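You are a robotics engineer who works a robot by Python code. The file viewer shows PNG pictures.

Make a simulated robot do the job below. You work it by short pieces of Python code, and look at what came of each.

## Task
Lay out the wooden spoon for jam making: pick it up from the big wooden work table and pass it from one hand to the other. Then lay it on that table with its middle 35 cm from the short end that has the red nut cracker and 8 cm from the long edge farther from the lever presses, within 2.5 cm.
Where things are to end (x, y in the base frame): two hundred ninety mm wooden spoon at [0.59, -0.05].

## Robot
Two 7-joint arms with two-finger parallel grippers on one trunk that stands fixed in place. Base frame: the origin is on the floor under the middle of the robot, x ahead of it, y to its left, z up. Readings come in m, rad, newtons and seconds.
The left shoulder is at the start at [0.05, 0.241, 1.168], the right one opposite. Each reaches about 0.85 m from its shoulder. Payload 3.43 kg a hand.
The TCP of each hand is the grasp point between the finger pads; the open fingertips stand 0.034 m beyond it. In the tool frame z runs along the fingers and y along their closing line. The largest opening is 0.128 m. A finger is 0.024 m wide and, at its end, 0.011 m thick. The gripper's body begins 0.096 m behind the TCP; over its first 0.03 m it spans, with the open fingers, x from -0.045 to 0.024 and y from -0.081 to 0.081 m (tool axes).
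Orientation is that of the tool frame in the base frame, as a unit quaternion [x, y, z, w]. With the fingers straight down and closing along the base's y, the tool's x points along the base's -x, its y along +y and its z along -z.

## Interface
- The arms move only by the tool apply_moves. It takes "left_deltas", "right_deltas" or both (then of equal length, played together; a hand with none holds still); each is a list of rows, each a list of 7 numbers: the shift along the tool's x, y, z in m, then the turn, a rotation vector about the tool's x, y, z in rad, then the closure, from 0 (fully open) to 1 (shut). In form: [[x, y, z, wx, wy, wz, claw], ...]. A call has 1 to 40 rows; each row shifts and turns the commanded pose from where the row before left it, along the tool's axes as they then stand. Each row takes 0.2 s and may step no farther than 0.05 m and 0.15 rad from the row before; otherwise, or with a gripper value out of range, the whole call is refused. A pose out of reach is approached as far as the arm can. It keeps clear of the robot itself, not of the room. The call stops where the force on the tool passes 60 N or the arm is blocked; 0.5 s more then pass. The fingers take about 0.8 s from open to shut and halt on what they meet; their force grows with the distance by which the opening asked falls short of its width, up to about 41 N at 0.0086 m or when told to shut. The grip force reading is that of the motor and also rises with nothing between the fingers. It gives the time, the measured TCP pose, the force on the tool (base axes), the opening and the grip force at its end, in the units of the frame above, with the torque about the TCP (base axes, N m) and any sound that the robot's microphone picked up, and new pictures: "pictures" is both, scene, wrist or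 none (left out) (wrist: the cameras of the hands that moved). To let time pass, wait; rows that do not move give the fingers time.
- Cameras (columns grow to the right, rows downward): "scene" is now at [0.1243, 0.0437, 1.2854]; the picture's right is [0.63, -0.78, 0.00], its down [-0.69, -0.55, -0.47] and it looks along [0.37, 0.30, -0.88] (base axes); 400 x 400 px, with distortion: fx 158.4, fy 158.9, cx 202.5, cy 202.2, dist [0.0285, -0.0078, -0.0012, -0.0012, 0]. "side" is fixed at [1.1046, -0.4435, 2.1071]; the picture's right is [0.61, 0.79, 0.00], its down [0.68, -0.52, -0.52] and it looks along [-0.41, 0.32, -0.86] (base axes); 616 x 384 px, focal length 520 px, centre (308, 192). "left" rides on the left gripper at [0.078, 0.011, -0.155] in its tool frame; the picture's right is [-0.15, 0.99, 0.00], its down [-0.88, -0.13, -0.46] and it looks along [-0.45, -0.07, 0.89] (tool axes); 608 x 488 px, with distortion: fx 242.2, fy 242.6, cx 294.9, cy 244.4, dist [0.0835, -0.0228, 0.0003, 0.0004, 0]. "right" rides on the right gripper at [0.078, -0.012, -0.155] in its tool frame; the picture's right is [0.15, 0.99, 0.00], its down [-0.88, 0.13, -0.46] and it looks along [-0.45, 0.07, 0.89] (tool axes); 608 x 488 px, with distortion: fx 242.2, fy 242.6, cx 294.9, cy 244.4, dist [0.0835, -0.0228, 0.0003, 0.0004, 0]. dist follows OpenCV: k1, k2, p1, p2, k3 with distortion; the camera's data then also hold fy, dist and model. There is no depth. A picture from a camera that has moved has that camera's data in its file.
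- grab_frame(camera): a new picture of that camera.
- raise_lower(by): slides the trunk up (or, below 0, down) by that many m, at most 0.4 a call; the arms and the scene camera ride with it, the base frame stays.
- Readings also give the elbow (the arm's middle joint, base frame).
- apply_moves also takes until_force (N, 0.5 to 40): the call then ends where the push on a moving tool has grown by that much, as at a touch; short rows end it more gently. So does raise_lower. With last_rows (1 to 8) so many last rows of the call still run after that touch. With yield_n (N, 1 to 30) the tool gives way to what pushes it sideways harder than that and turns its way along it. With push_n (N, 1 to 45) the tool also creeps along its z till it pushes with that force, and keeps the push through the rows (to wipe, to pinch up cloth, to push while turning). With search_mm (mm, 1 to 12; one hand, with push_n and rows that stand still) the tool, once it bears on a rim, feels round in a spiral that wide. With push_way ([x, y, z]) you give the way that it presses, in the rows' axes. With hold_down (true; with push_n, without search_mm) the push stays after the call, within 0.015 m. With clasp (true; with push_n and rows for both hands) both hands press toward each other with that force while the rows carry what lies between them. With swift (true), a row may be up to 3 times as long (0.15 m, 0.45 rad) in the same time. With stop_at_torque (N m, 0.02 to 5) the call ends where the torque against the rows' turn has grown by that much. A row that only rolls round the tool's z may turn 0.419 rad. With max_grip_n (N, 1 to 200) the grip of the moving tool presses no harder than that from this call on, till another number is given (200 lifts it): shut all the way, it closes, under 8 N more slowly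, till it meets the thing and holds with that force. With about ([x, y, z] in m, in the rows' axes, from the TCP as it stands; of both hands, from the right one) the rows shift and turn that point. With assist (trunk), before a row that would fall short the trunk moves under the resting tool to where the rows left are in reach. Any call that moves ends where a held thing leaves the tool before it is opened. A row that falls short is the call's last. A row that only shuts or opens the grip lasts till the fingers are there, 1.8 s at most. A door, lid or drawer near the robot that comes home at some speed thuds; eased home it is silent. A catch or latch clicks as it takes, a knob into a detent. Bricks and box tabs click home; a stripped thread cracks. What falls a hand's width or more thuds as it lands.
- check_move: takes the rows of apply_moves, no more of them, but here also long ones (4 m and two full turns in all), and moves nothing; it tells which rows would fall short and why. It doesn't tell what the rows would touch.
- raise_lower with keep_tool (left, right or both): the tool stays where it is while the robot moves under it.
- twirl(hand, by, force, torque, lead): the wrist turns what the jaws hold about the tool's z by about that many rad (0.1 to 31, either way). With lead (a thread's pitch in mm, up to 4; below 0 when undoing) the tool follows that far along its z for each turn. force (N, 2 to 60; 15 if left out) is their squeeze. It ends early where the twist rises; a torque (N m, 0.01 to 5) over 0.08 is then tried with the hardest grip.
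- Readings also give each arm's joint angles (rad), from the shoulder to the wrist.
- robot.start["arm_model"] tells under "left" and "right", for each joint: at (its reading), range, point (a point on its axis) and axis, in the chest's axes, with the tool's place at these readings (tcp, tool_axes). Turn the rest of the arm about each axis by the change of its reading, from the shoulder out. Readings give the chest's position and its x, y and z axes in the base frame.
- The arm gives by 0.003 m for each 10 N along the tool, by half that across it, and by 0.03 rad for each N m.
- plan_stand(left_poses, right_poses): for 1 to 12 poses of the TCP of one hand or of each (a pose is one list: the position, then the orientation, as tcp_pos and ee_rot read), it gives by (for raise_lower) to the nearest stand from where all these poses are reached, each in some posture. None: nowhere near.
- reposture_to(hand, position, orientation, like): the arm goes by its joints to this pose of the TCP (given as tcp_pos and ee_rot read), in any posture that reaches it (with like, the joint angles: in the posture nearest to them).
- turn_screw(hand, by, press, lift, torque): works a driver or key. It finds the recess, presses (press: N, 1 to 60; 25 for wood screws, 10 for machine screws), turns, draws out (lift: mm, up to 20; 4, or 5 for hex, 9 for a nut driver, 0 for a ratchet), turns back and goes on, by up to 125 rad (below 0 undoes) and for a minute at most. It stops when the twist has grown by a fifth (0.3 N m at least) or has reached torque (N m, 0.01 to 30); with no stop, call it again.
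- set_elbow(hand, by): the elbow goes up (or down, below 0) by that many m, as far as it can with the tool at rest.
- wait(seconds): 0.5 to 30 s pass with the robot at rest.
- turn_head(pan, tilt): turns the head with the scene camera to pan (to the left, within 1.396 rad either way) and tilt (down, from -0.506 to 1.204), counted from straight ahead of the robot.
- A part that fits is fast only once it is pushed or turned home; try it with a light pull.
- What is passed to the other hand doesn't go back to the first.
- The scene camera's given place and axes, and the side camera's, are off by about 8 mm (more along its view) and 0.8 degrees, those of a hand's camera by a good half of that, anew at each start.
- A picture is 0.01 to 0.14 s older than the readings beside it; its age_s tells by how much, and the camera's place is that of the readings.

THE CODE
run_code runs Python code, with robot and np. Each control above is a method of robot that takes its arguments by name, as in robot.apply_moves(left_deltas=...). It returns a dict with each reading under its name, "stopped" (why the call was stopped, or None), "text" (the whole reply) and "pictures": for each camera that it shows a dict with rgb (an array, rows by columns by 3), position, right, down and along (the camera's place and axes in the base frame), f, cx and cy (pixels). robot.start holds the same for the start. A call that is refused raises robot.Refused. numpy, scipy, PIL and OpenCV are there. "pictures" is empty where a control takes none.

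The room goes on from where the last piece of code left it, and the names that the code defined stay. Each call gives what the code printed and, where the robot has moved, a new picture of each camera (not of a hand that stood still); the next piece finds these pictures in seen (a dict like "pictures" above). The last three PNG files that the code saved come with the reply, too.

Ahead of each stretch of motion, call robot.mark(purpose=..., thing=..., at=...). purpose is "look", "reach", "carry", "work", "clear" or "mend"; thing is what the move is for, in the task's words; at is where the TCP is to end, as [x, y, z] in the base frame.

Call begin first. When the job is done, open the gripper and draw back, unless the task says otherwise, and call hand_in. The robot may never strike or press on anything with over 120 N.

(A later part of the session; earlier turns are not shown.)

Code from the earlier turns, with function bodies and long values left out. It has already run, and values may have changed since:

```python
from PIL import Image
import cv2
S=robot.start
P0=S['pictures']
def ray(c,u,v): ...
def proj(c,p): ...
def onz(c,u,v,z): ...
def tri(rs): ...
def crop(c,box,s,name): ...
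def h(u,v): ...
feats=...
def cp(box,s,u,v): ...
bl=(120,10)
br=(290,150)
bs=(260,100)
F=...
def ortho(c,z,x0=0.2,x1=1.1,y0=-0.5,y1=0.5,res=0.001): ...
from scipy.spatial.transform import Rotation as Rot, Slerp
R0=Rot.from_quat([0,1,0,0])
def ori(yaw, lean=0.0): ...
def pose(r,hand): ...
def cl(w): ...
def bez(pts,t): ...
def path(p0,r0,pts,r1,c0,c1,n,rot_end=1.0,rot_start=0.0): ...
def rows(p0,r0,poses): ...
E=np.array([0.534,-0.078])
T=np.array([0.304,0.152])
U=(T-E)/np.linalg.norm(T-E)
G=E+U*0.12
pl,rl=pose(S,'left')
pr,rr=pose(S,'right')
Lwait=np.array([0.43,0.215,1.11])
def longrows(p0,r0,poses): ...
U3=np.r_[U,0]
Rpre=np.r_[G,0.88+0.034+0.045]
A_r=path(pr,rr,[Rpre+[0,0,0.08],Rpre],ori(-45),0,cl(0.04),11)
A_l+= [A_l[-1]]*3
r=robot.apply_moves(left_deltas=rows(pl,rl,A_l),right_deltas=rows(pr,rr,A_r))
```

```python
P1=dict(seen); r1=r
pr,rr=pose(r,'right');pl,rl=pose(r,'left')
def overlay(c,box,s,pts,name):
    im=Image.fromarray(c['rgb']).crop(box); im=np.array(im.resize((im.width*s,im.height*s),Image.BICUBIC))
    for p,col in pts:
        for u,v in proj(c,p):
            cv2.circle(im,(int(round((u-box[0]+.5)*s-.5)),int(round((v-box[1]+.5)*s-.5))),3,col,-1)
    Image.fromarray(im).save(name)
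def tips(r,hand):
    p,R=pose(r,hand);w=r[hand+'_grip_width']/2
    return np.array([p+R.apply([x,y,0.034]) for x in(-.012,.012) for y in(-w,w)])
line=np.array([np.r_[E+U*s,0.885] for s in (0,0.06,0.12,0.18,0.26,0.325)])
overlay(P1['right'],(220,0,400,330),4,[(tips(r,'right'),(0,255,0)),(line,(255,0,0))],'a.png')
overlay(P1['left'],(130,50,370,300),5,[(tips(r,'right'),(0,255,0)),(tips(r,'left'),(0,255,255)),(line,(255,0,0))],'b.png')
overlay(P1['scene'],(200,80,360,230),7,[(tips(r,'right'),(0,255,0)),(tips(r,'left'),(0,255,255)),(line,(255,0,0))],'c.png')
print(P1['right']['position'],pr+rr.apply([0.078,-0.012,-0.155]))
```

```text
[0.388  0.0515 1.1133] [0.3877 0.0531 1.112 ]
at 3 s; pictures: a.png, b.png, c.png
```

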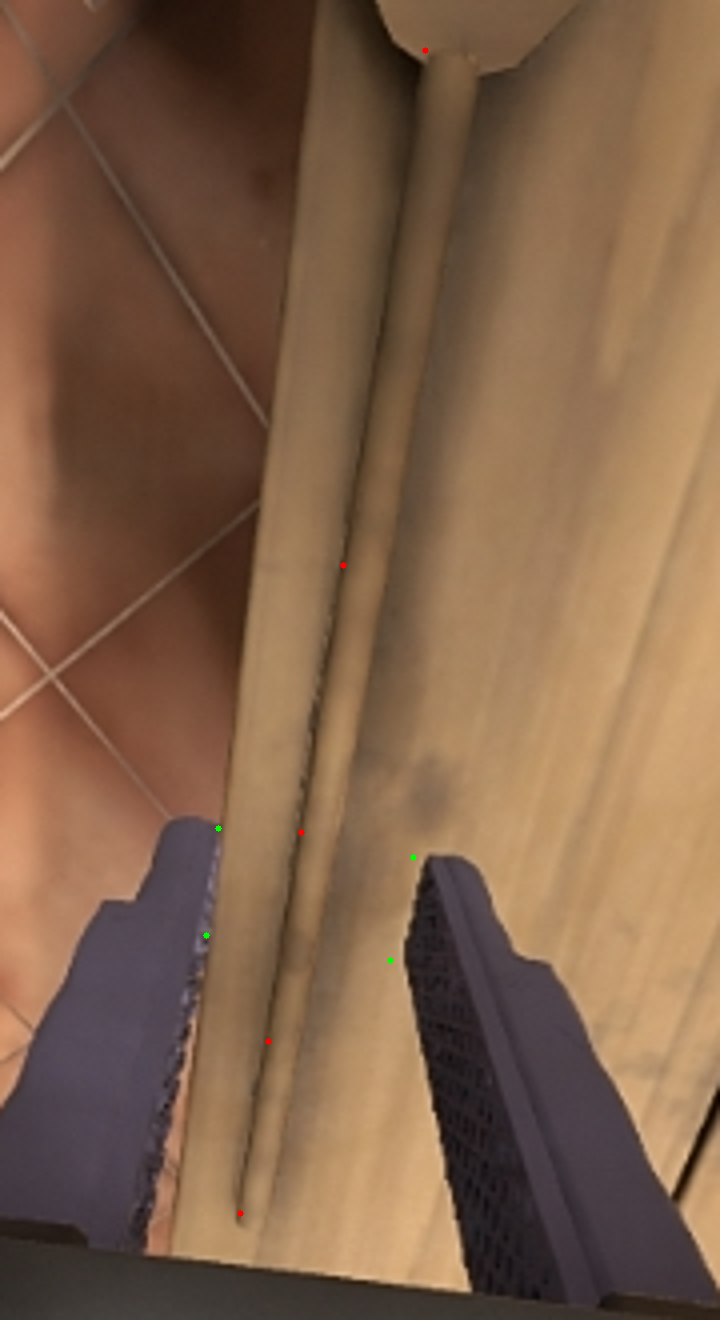

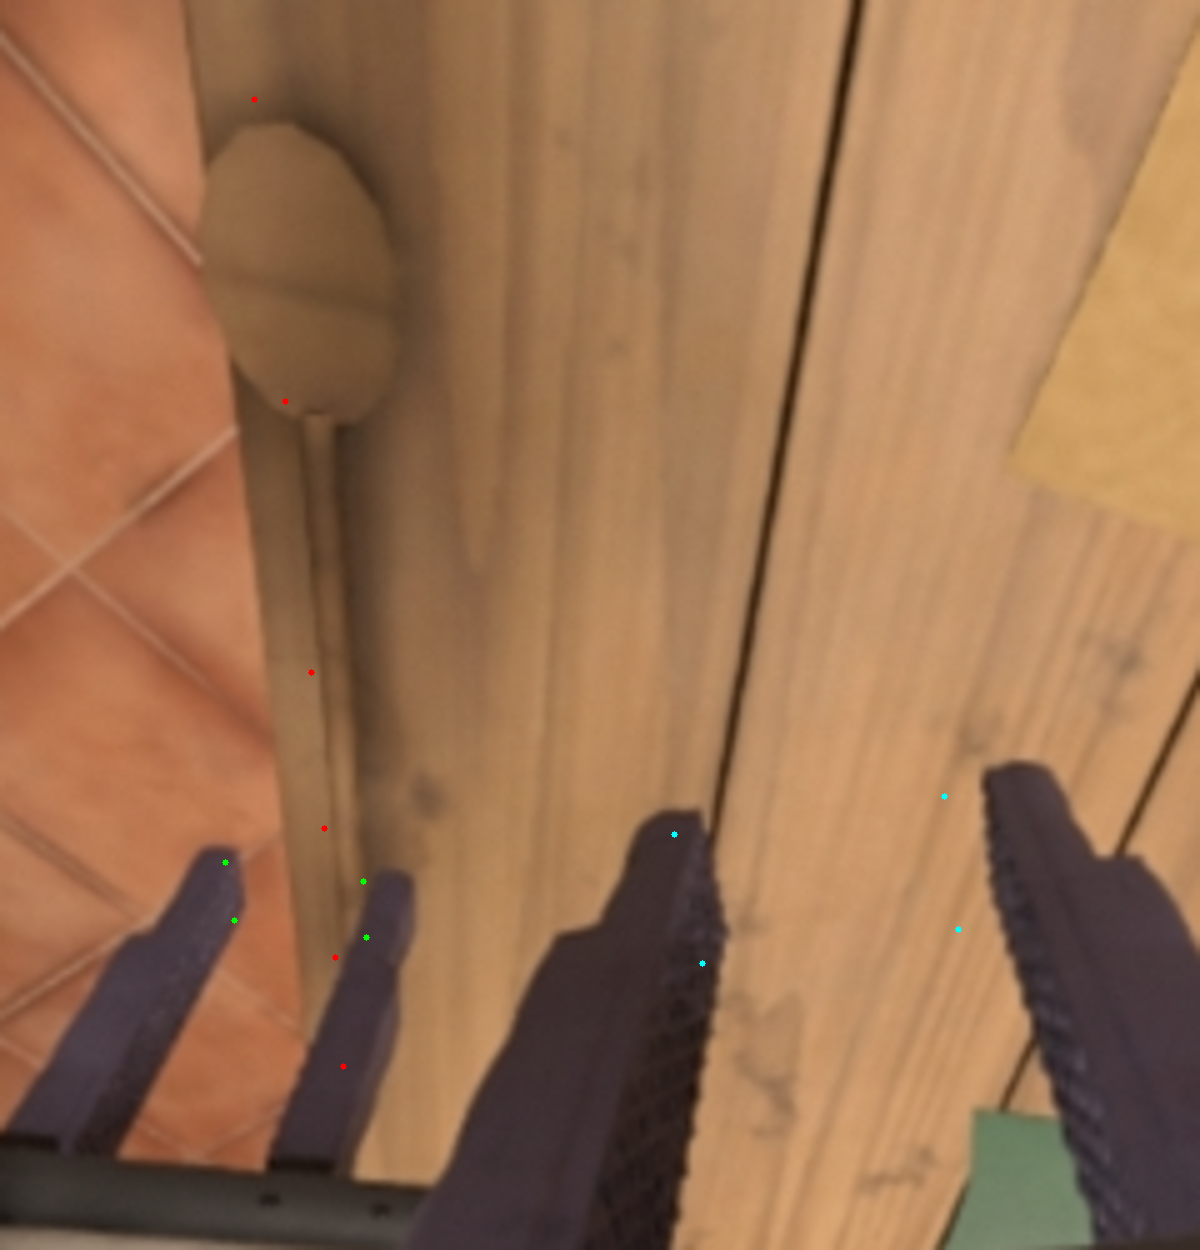

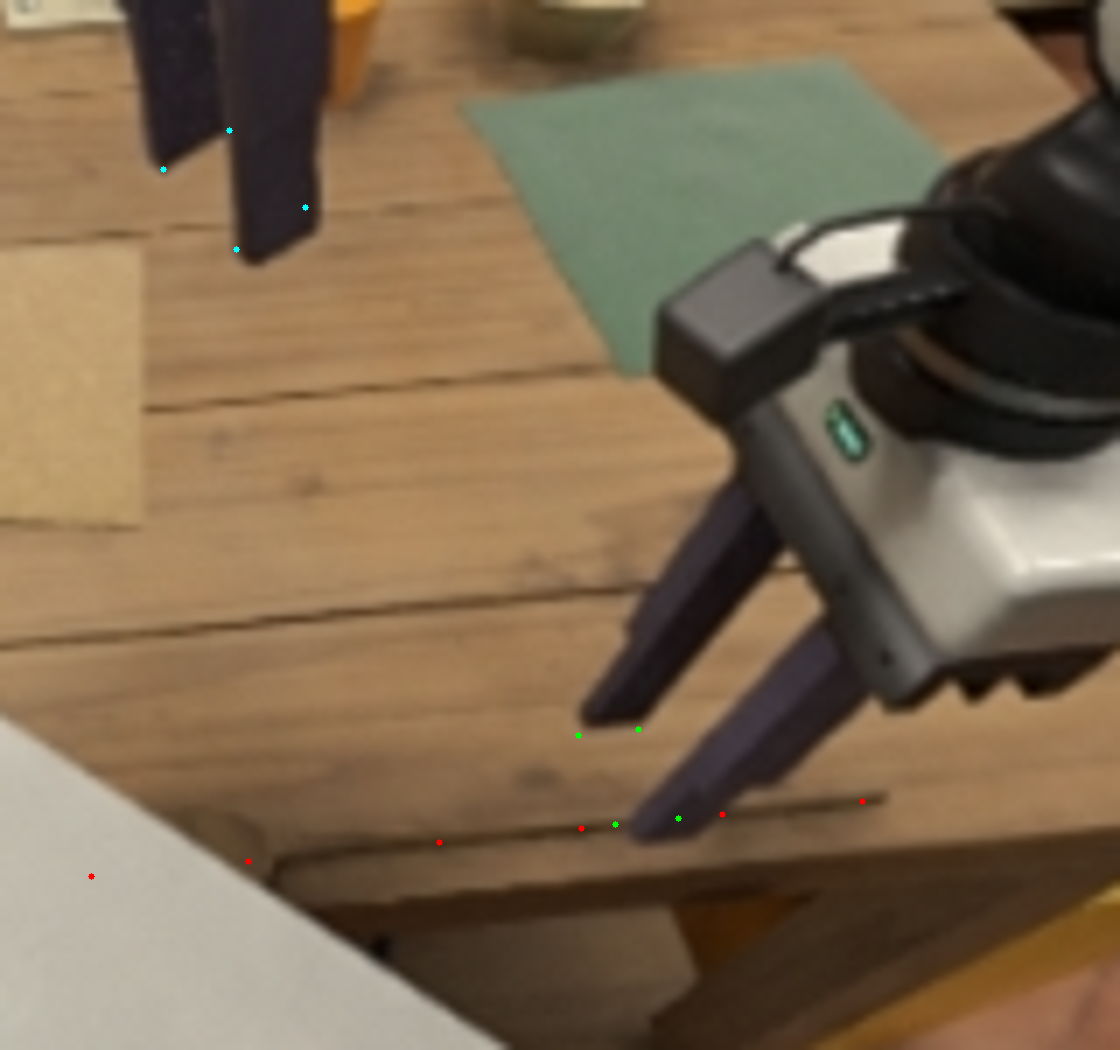

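```python
from scipy.optimize import least_squares
CAMS=['left','right','scene','side']
def corr(c,x):
    M=np.stack([c['right'],c['down'],c['along']],1)
    d=dict(c); d['position']=c['position']+M@x[:3]; M2=M@Rot.from_rotvec(x[3:]).as_matrix()
    d['right'],d['down'],d['along']=M2.T; return d
obs=[] # name, cam, pic, uv, sigma
for n,f in F.items():
    if n in('end','neck'):
        for k,uv in f.items(): obs.append((n,k,P0[k],uv,1.))
for n in ['paperA','paperB','paperC']:
    for k,uv in feats[n].items(): obs.append((n,k,P0[k],h(*uv),.7))
R1=lambda u,v:cp((220,0),4,u,v);L1=lambda u,v:cp((130,50),5,u,v);S1=lambda u,v:cp((200,80),7,u,v)
obs+=[('knot','left',P0['left'],cp(bl,5,418,843),.7),('knot','side',P0['side'],cp(bs,9,408,628),.7),('knot','right',P1['right'],R1(428,785),1.),('knot','left',P1['left'],L1(427,797),.7),('knot','scene',P1['scene'],S1(535,778),.7),
('neck','right',P1['right'],R1(452,55),1),('neck','left',P1['left'],L1(320,413),1),('end','right',P1['right'],R1(250,1222),1),('end','scene',P1['scene'],S1(886,797),1),
('cloth','left',P1['left'],L1(977,1108),.7),('cloth','right',P1['right'],(497,325),1),('cloth','scene',P1['scene'],S1(461,103),.7),('cloth','side',P0['side'],h(775,438),.7),
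('paperA','left',P1['left'],L1(1010,463),.7),('paperB','left',P1['left'],(373,49),1),('paperC','left',P1['left'],(512,117),1),('paperA','scene',P1['scene'],S1(140,525),.7)]
fixed=[]
for hand,uvs in (('right',[(440,443),(743,490),(438,395),(760,443)]),('left',[(456,485),(757,443),(441,437),(759,393)])):
    for p,uv in zip(tips(S,hand),uvs): fixed.append((p,hand,P0[hand],h(*uv),1.5))
for p,uv in zip(tips(r1,'left')[[1,3]],[S1(229,130),S1(161,168)]): fixed.append((p,'scene',P1['scene'],uv,1.))
def BA():
    names=sorted({o[0] for o in obs})
    X0=np.r_[np.zeros(24),np.concatenate([tri([ray(o[2],*o[3]) for o in obs if o[0]==n])[0] for n in names])]
    def res(X):
        out=[]
        for i,k in enumerate(CAMS):
            s=0.6 if i<2 else 1
            out+=list(X[6*i:6*i+3]/(0.005*s))+list(X[6*i+3:6*i+6]/(0.009*s))
        for n,k,c,uv,sg in obs:
            i=CAMS.index(k);j=names.index(n)
            out+=list((proj(corr(c,X[6*i:6*i+6]),X[24+3*j:27+3*j])[0]-uv)/sg)
        for p,k,c,uv,sg in fixed:
            i=CAMS.index(k); out+=list((proj(corr(c,X[6*i:6*i+6]),p)[0]-uv)/sg)
        zs=np.array([X[26+3*names.index(n)] for n in('knot','paperA','paperB','paperC')]);out+=list((zs-zs.mean())/0.001)
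        return np.array(out)
    s=least_squares(res,X0,x_scale=0.003)
    print('rms',np.sqrt(np.mean(s.fun**2)),np.abs(s.fun).max())
    C={k:s.x[6*i:6*i+6] for i,k in enumerate(CAMS)};Pn={n:s.x[24+3*j:27+3*j] for j,n in enumerate(names)}
    for k in C:print(k,C[k])
    for n in Pn:print(n,Pn[n])
    return C,Pn
CX,PN=BA()
c=corr(P1['right'],CX['right'])
for uv in [(447,85),(385,460),(320,830),(255,1190)]:
    print([onz(c,*R1(*uv),z) for z in(0.882,0.888)])
print('dia',np.linalg.norm(onz(c,*R1(420,85),.886)-onz(c,*R1(476,92),.886)),np.linalg.norm(onz(c,*R1(301,830),.886)-onz(c,*R1(340,835),.886)))
print(robot.grab_frame(camera='right')['text'])
```

```text
rms 4.812246416695374 31.738305779520847
left [-0.0062  0.0051 -0.0036  0.005   0.0093 -0.0054]
right [-0.0002  0.0001 -0.0007 -0.0115 -0.0037 -0.0118]
scene [-0.0202 -0.0474  0.0083 -0.0908  0.033   0.123 ]
side [ 0.0003  0.0017 -0.0076 -0.0099 -0.0007 -0.017 ]
cloth [0.7234 0.1241 0.8824]
end [ 0.54   -0.0831  0.8805]
knot [0.4604 0.0333 0.8766]
neck [0.3546 0.1048 0.8889]
paperA [0.4728 0.2569 0.8784]
paperB [0.4066 0.3427 0.8789]
paperC [0.5837 0.4761 0.8785]
[array([0.356 , 0.1038, 0.882 ]), array([0.3568, 0.1025, 0.888 ])]
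[array([0.3967, 0.0643, 0.882 ]), array([0.3964, 0.064 , 0.888 ])]
[array([0.4537, 0.0076, 0.882 ]), array([0.452 , 0.0087, 0.888 ])]
[array([ 0.5354, -0.0743,  0.882 ]), array([ 0.5315, -0.071 ,  0.888 ])]
dia 0.009805834781189826 0.009672354728629151
taken
at 3 s; pictures: none, as the robot has not moved
```

```python
obs=[o if not(o[0]=='cloth' and o[1]=='scene') else ('cloth','scene',P1['scene'],S1(622,377),.7) for o in obs]
CX,PN=BA()
c=corr(P1['right'],CX['right'])
for uv in [(447,85),(385,460),(320,830),(255,1190)]:
    print([onz(c,*R1(*uv),z) for z in(0.882,0.888)])
def tool_from_cam(c,hand):
    c0=P0[hand];p0,R_0=pose(S,hand)
    M0=np.stack([c0['right'],c0['down'],c0['along']],1);M=np.stack([c['right'],c['down'],c['along']],1)
    D=Rot.from_matrix(M@M0.T);return c['position']+D.apply(p0-c0['position']),D*R_0
for hd in('right','left'):
    p,R=tool_from_cam(P1[hd],hd);print(p,R.as_quat(),r1[hd+'_tcp_pos'])
```

```text
rms 0.613264385313087 1.9185601232257266
left [-0.0037  0.0038  0.0014 -0.0024 -0.0029  0.0011]
right [-0.0002  0.0012  0.0051 -0.0078 -0.0056 -0.0014]
scene [ 0.0002 -0.0004  0.0006 -0.     -0.0041  0.005 ]
side [-0.0014  0.0034 -0.0012 -0.0093 -0.0016 -0.0001]
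cloth [0.7211 0.1113 0.8779]
end [ 0.5396 -0.0813  0.8841]
knot [0.4622 0.0332 0.8788]
neck [0.3579 0.1036 0.8865]
paperA [0.4765 0.2545 0.8785]
paperB [0.4118 0.3387 0.8789]
paperC [0.5882 0.4681 0.8784]
[array([0.3598, 0.102 , 0.882 ]), array([0.3606, 0.1006, 0.888 ])]
[array([0.3992, 0.0629, 0.882 ]), array([0.399 , 0.0625, 0.888 ])]
[array([0.4545, 0.0067, 0.882 ]), array([0.4529, 0.0079, 0.888 ])]
[array([ 0.5333, -0.0739,  0.882 ]), array([ 0.5296, -0.0707,  0.888 ])]
[0.4526 0.0067 0.9575] [ 0.3804  0.9248  0.0009 -0.0013] [0.4512, 0.0069, 0.9568]
[0.4299 0.2155 1.1101] [ 0.2152  0.9676 -0.0279  0.129 ] [0.4297, 0.2147, 1.11]
at 3 s; pictures: none, as the robot has not moved
```

```python
G=np.array([0.4535,0.0077])
robot.mark(purpose='reach',thing='wooden spoon',at=[float(G[0]),float(G[1]),0.914])
pr=np.array([0.452,0.0068,0.957])
def brief(r):
    print(r['clock'],'stopped',r['stopped'])
    for hd in('left','right'): print(hd,*[r[hd+k] for k in('_tcp_pos','_ee_rot','_contact_force','_wrist_torque','_grip_width','_finger_force')])
    for k in r:
        if 'sound' in k or 'hear' in k: print(k,r[k])
r=robot.apply_moves(right_deltas=rows(pr,rr,path(pr,rr,[np.r_[G,0.920]],ori(-45),cl(0.04),cl(0.032),4)))
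brief(r)
pr,rr=pose(r,'right')
n=int(round((pr[2]-0.9105)/0.001))
tgt=np.r_[G,0.9105]
ps=[(pr+(tgt-pr)*(i+1)/n,rr,cl(0.032)) for i in range(n)]
r=robot.apply_moves(right_deltas=rows(pr,rr,ps),until_force=2.5)
print(r['text'])
```

```text
3.9 stopped None
left [0.4298, 0.2161, 1.1099] [0.214, 0.968, -0.028, 0.13] [-0.2, -0.2, 0.1] [0.03, -0.02, -0.03] 0.0447 0.1
right [0.451, 0.006, 0.9244] [0.382, 0.924, 0.0, 0.0] [-0.2, -1.3, 9.8] [-0.04, 0.0, -0.03] 0.0324 0.9
clock: 4.9
left_tcp_pos: [0.4291, 0.216, 1.1094]
left_ee_rot: [0.214, 0.968, -0.029, 0.128]
left_contact_force: [0.3, -0.6, 0.5]
left_wrist_torque: [0.01, 0.01, 0.0]
left_grip_width: 0.0447
left_finger_force: 0.1
left_joint angles: [2.309, 0.951, -1.885, 1.99, -1.21, 1.456, -2.578]
left_elbow: [0.1986, 0.4789, 1.2981]
right_tcp_pos: [0.4509, 0.006, 0.9244]
right_ee_rot: [0.382, 0.924, 0.0, 0.0]
right_contact_force: [-1.0, -1.3, 1.2]
right_wrist_torque: [-0.03, 0.02, 0.01]
right_grip_width: 0.0325
right_finger_force: 0.0
right_joint angles: [1.717, 0.171, -1.78, 1.51, 1.728, -1.398, 2.093]
right_elbow: [0.3537, -0.2764, 1.2103]
right joints allow a turn about the tool's z of: [0.873, -5.061]
trunk travel left (down, up): [-0.34, 0.061]
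chest position: [-0.001, -0.0003, 1.1693]
chest axes: [[1.0, 0.0, 0.0001], [0.0, 1.0, 0.0], [-0.0001, 0.0, 1.0]]
head pan, tilt: [0.677, 1.077]
stopped in row 3 (right hand): the force on the tool changed by as much as was asked; the commanded pose now lies on the row's line, as far along as the tool got
at 5 s; pictures: scene, right, side
```

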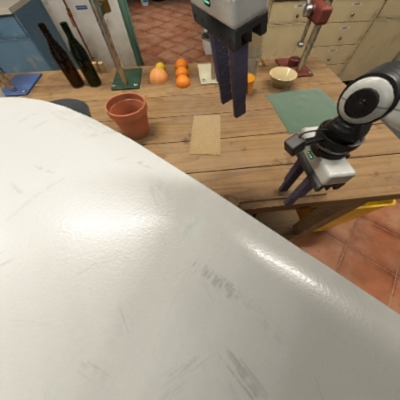

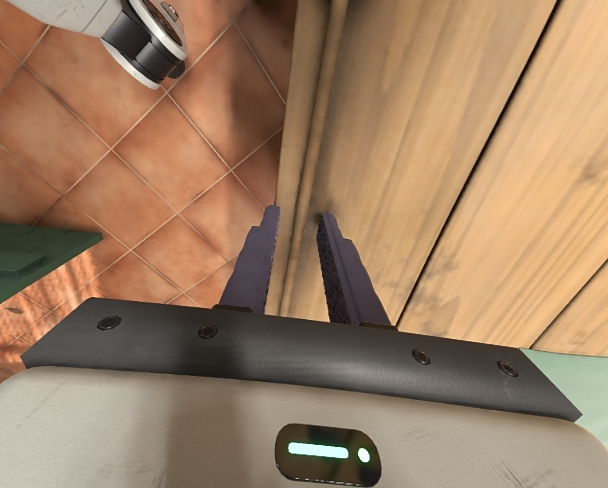

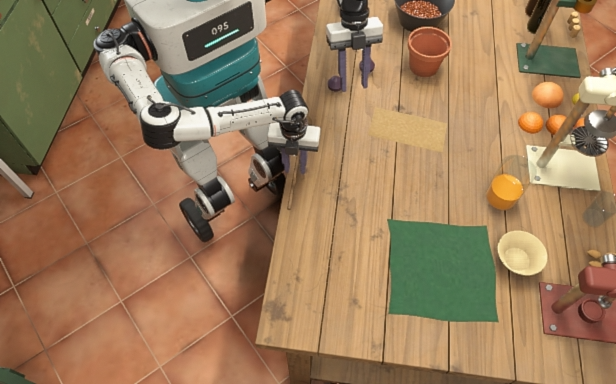

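```python
r2=r
P2=dict(seen);P2['left']=robot.grab_frame(camera='left')['pictures']['left']
line=np.array([PN['end']+(PN['neck']-PN['end'])*t for t in np.linspace(0,1,6)])
overlay(corr(P2['right'],CX['right']),(220,100,400,330),5,[(tips(r,'right'),(0,255,0)),(line,(255,0,0))],'a.png')
overlay(corr(P2['left'],CX['left']),(140,170,360,280),7,[(tips(r,'right'),(0,255,0)),(tips(r,'left'),(0,255,255)),(line,(255,0,0))],'b.png')
overlay(corr(P2['scene'],CX['scene']),(230,140,340,230),10,[(tips(r,'right'),(0,255,0)),(tips(r,'left'),(0,255,255)),(line,(255,0,0))],'c.png')
```

```text
at 5 s; pictures: a.png, b.png, c.png
```

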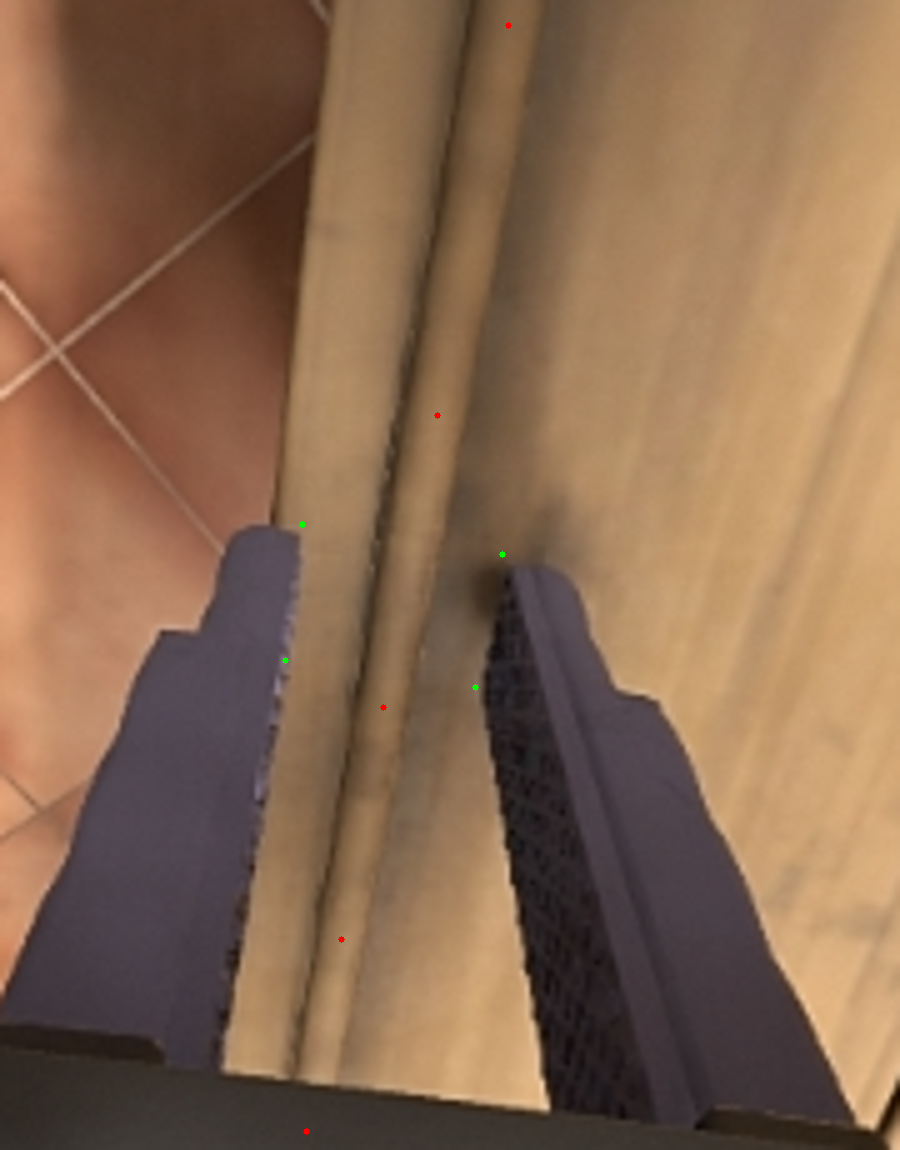

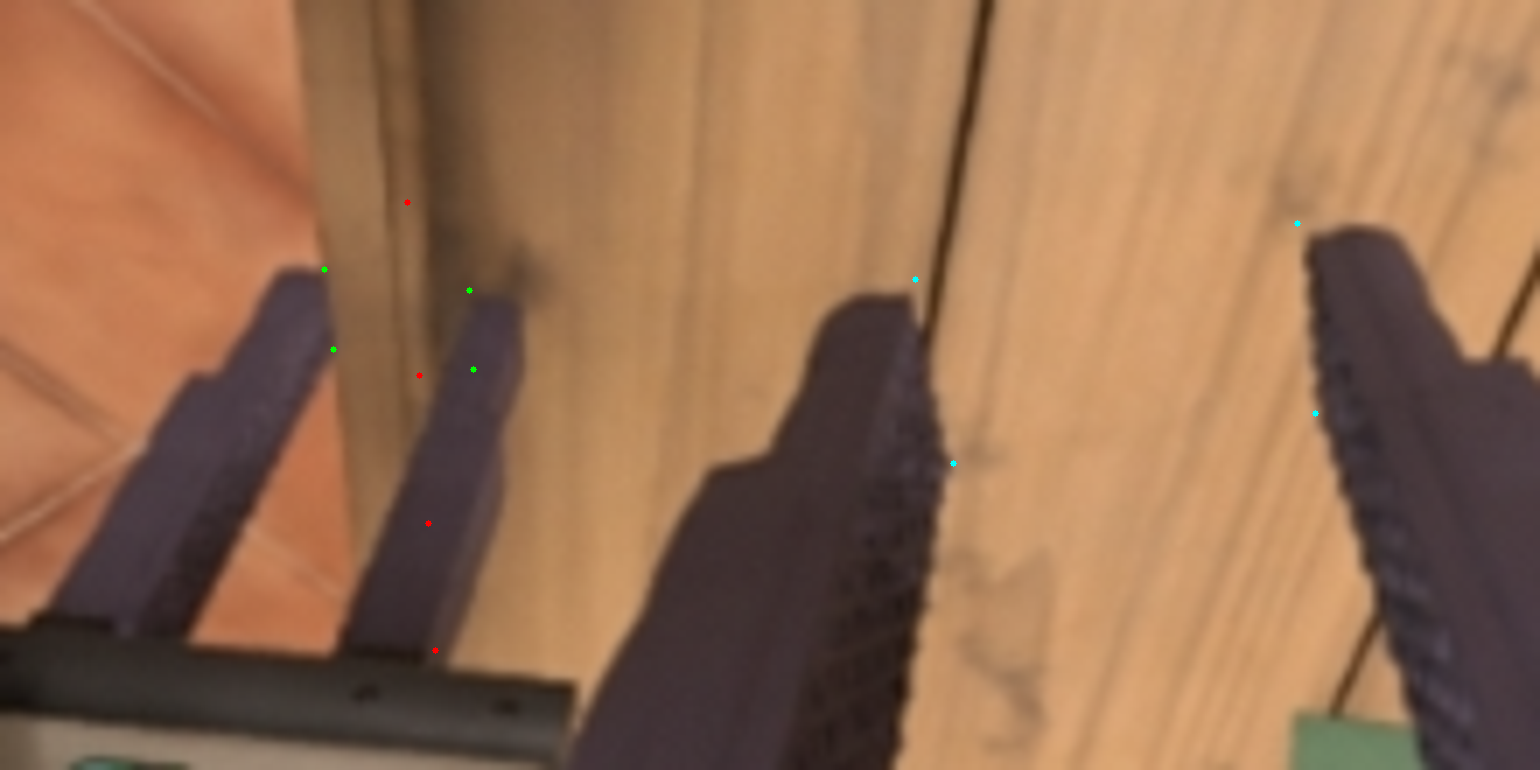

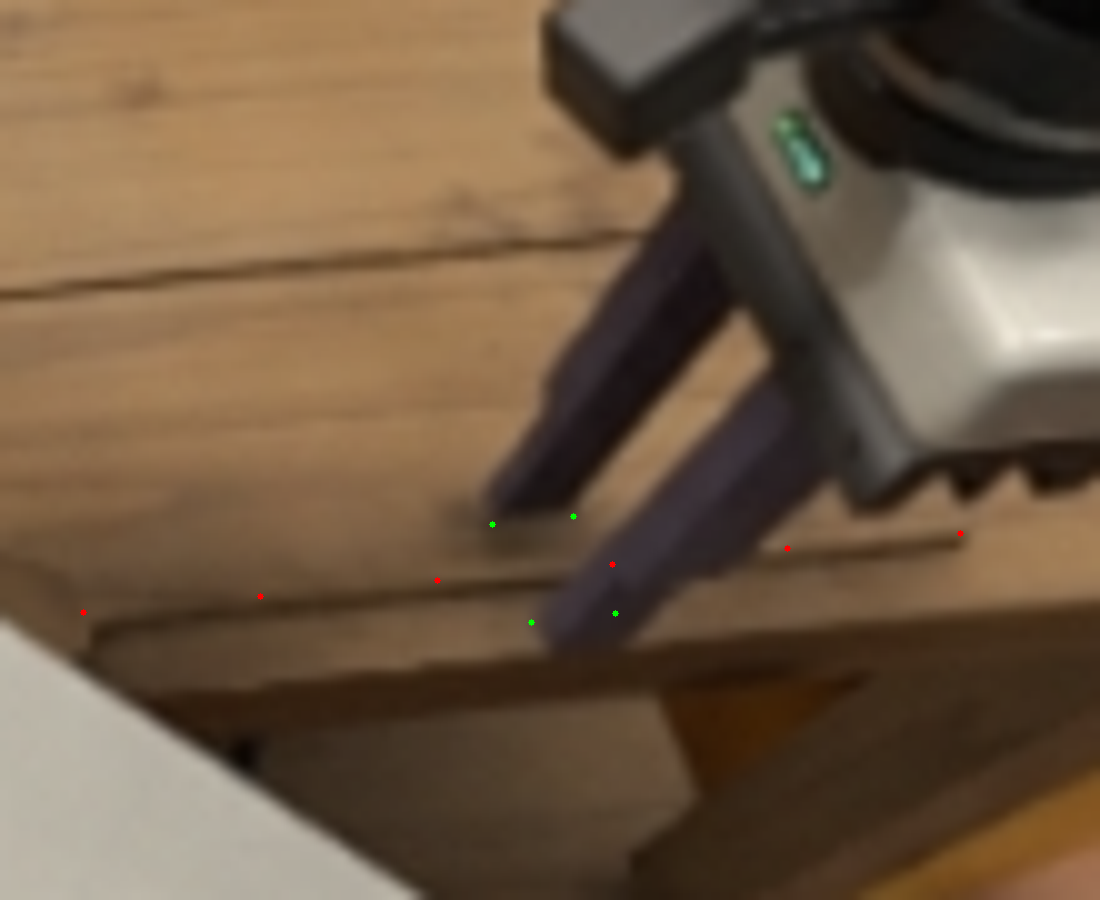

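```python
views=[('right',P0['right']),('right',P1['right']),('right',P2['right']),('left',P0['left']),('left',P1['left']),('scene',P1['scene']),('scene',P0['scene']),('side',P0['side'])]
ims=[ortho(corr(c,CX[k]),0.88,x0=0.3,x1=0.8,y0=-0.15,y1=0.35) for k,c in views]
sheet=np.vstack([np.hstack(ims[:3]),np.hstack([ims[3],ims[4],ims[6]])]);Image.fromarray(sheet).save('a.png')
# same camera, two heights: photometric search for the plane
def g(im):
    x=cv2.cvtColor(im,cv2.COLOR_RGB2GRAY).astype('f4');return cv2.GaussianBlur(x,(0,0),1)-cv2.GaussianBlur(x,(0,0),6)
for z in (0.87,0.875,0.88,0.885,0.89,0.895,0.90):
    a=g(ortho(P1['right'],z,x0=0.40,x1=0.62,y0=0.06,y1=0.24));b=g(ortho(P2['right'],z,x0=0.40,x1=0.62,y0=0.06,y1=0.24))
    W=np.eye(2,3,dtype='f4')
    try:
        cc,W=cv2.findTransformECC(a,b,W,cv2.MOTION_AFFINE,(3,200,1e-6),None,1)
    except Exception as e: cc=0
    n=np.array([1,1])/2**.5
    print(z,round(np.corrcoef(a.ravel(),b.ravel())[0,1],3),round(cc,3),'scale across grain',n@W[:,:2]@n,W.ravel())
print(P2['right']['position'],tool_from_cam(P2['right'],'right')[0])
crop(P0['right'],(180,180,420,270),6,'b.png')
crop(P2['side'],(255,95,335,215),9,'c.png')
```

```text
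0.87 0.563 0.82 scale across grain 0.997664326801896 [ 0.9786  0.0126  4.4997  0.02    0.9842 -3.9783]
0.875 0.519 0 scale across grain 0.9661972867324946 [ 0.9721 -0.0084  1.496  -0.0125  0.9811  0.631 ]
0.88 0.458 0 scale across grain 1.0517105162143705 [ 1.1283  0.0789 -9.1864 -0.0901  0.9863 16.5163]
0.885 0.356 0 scale across grain 0.9072286467999218 [ 0.9366 -0.0476  4.7737 -0.0263  0.9517  3.4524]
0.89 0.226 0 scale across grain 1.012522244825959 [ 1.0486  0.0285 -4.3119 -0.0201  0.968  10.8409]
0.895 0.117 0 scale across grain 1.0322023183107374 [ 1.0883  0.053  -8.2295 -0.0323  0.9554 17.5162]
0.9 0.029 0 scale across grain 1.1787194684147833 [  1.3114   0.1764 -28.3836  -0.0701   0.9398  41.6405]
[0.3868 0.0519 1.0806] [0.4515 0.0066 0.9249]
at 5 s; pictures: a.png, b.png, c.png
```

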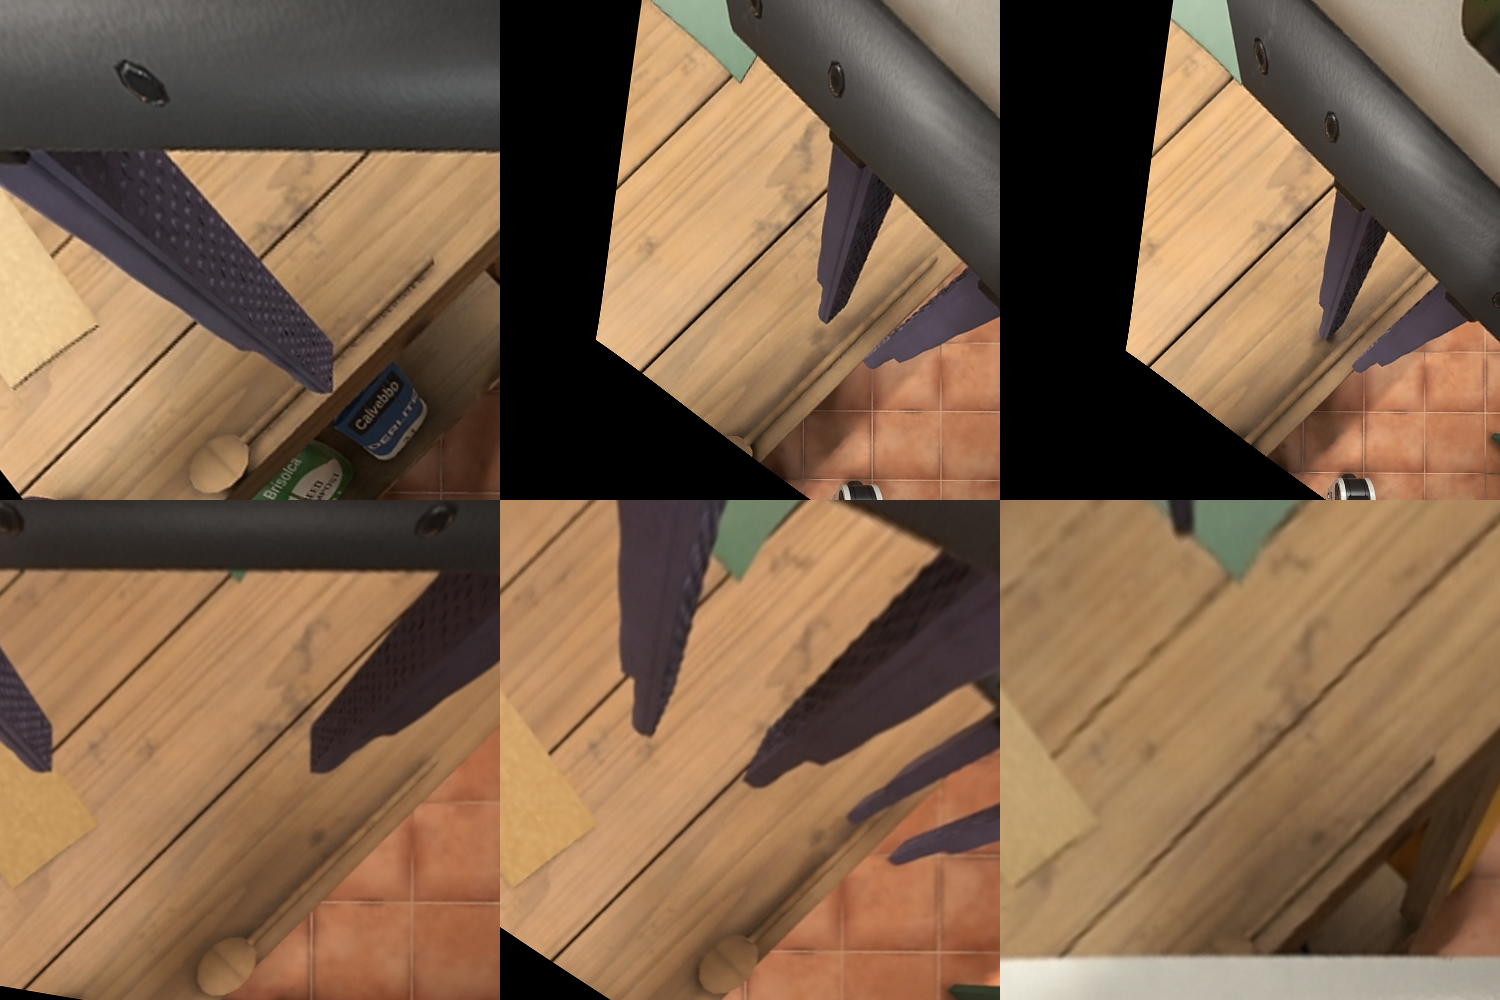

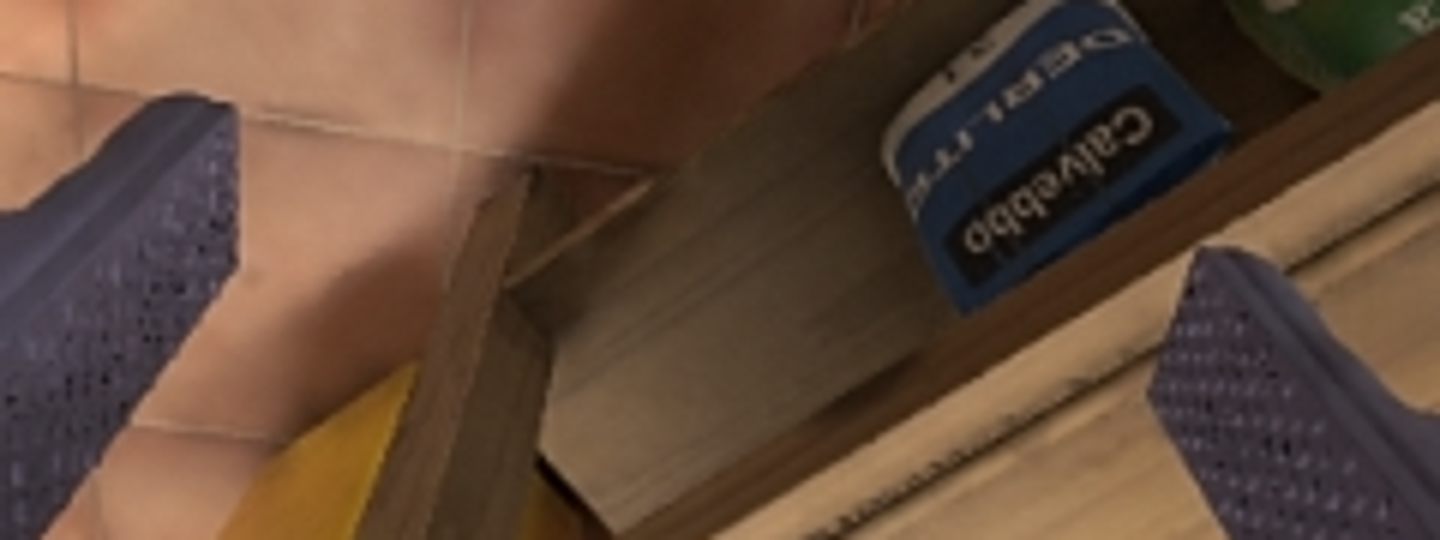

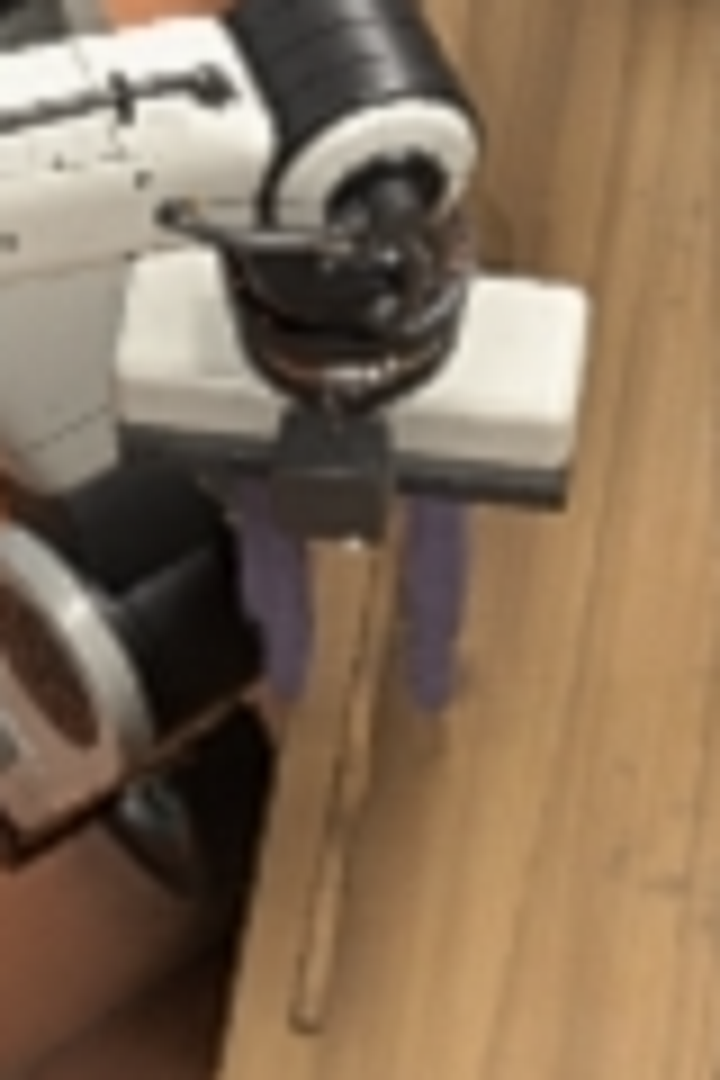

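```python
V3=np.array([0.7071,0.7071,0])
def ortho2(c,ctr,hu,hv,res):
    us=np.arange(hu,-hu,-res);vs=np.arange(-hv,hv,res)
    A,B=np.meshgrid(us,vs,indexing='ij')
    p=ctr+A.reshape(-1,1)*U3+B.reshape(-1,1)*V3
    q=p-c['position']; q=np.stack([q@c['right'],q@c['down'],q@c['along']],1)
    x=q[:,0]/q[:,2];y=q[:,1]/q[:,2];r2=x*x+y*y
    k1,k2,p1,p2,k3=c.get('dist',np.zeros(5)); f=1+k1*r2+k2*r2*r2
    u=c['f']*(x*f+2*p1*x*y+p2*(r2+2*x*x))+c['cx']; v=c.get('fy',c['f'])*(y*f+p1*(r2+2*y*y)+2*p2*x*y)+c['cy']
    return cv2.remap(c['rgb'],u.reshape(A.shape).astype('f4'),v.reshape(A.shape).astype('f4'),cv2.INTER_CUBIC)
ctr=np.array([0.4512,0.0063,0.879]);rws=[]
for PP in (P1,P2):
    rw=[]
    for k in ['right','left','scene','side']:
        im=ortho2(corr(PP[k],CX[k]),ctr,0.05,0.04,0.0002)[:500,:400].copy()
        im=np.clip(im*1.5,0,255).astype('u1')
        for a in range(0,400,50):
            for b in range(0,500,50): cv2.circle(im,(a,b),1,(0,255,0),-1)
        rw.append(im)
    rws.append(np.hstack(rw))
Image.fromarray(np.vstack(rws)).save('a.png')
for k in ['right','left','scene','side']:
    d=corr(P2[k],CX[k])['position']-ctr;print(k,d@U3/d[2],d@V3/d[2])
```

```text
right 0.37650849143162435 -0.06570342867563318
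left 0.7519550186491198 0.2816863918845969
scene 0.6333242557062917 -0.502489603713682
side -0.6385592015890164 0.11653654143065482
at 5 s; pictures: a.png
```

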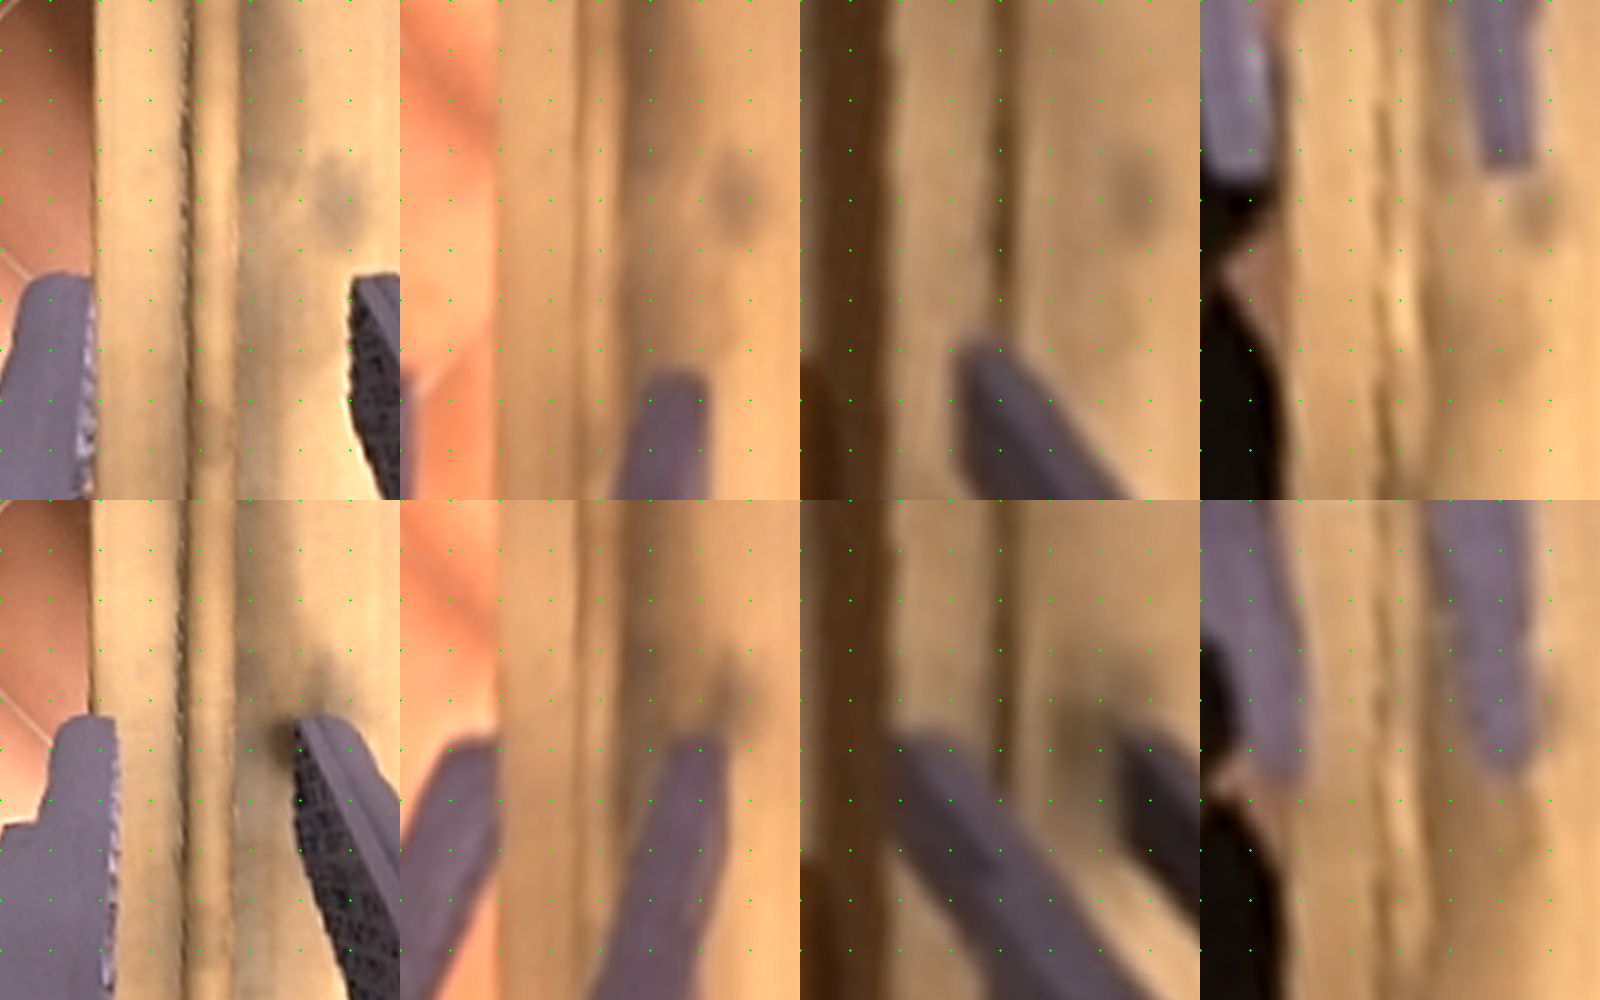

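```python
r=robot.wait(seconds=0.5);print(r['text'])
def body(r,hand):
    p,R=pose(r,hand)
    return np.array([p+R.apply([x,y,z]) for x in(.024,) for y in(-.081,0,.081) for z in(-.096,-.126)])
overlay(corr(P2['left'],CX['left']),(40,170,280,380),5,[(tips(r2,'right'),(0,255,0)),(body(r2,'right'),(255,0,0))],'a.png')
overlay(corr(P2['scene'],CX['scene']),(180,0,400,230),5,[(tips(r2,'right'),(0,255,0)),(tips(r2,'left'),(0,255,0)),(body(r2,'right'),(255,0,0)),(body(r2,'left'),(255,0,0))],'b.png')
overlay(corr(P2['right'],CX['right']),(0,0,608,488),2,[(tips(r2,'right'),(0,255,0)),(body(r2,'right'),(255,0,0))],'c.png')
```

```text
clock: 5.4
left_tcp_pos: [0.4292, 0.2159, 1.1093]
left_ee_rot: [0.214, 0.968, -0.029, 0.128]
left_contact_force: [-0.4, 0.7, 0.5]
left_mean force: [0.15, 0.15, 0.09]
left_wrist_torque: [0.01, -0.02, 0.01]
left_grip_width: 0.0447
left_finger_force: 0.1
left_joint angles: [2.309, 0.951, -1.885, 1.99, -1.211, 1.454, -2.578]
left_elbow: [0.1986, 0.4789, 1.2981]
right_tcp_pos: [0.4509, 0.006, 0.9244]
right_ee_rot: [0.382, 0.924, 0.001, -0.001]
right_contact_force: [0.8, -0.3, 0.5]
right_mean force: [0.14, 0.33, 0.43]
right_wrist_torque: [-0.02, 0.04, 0.0]
right_grip_width: 0.0325
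right_finger_force: 0.0
right_joint angles: [1.716, 0.171, -1.78, 1.51, 1.728, -1.396, 2.093]
right_elbow: [0.3537, -0.2764, 1.2103]
trunk travel left (down, up): [-0.34, 0.061]
chest position: [-0.0009, -0.0003, 1.1694]
chest axes: [[1.0, 0.0, 0.0], [0.0, 1.0, 0.0], [0.0, 0.0, 1.0]]
head pan, tilt: [0.677, 1.077]
at 5 s; pictures: scene, side, a.png, b.png, c.png
```

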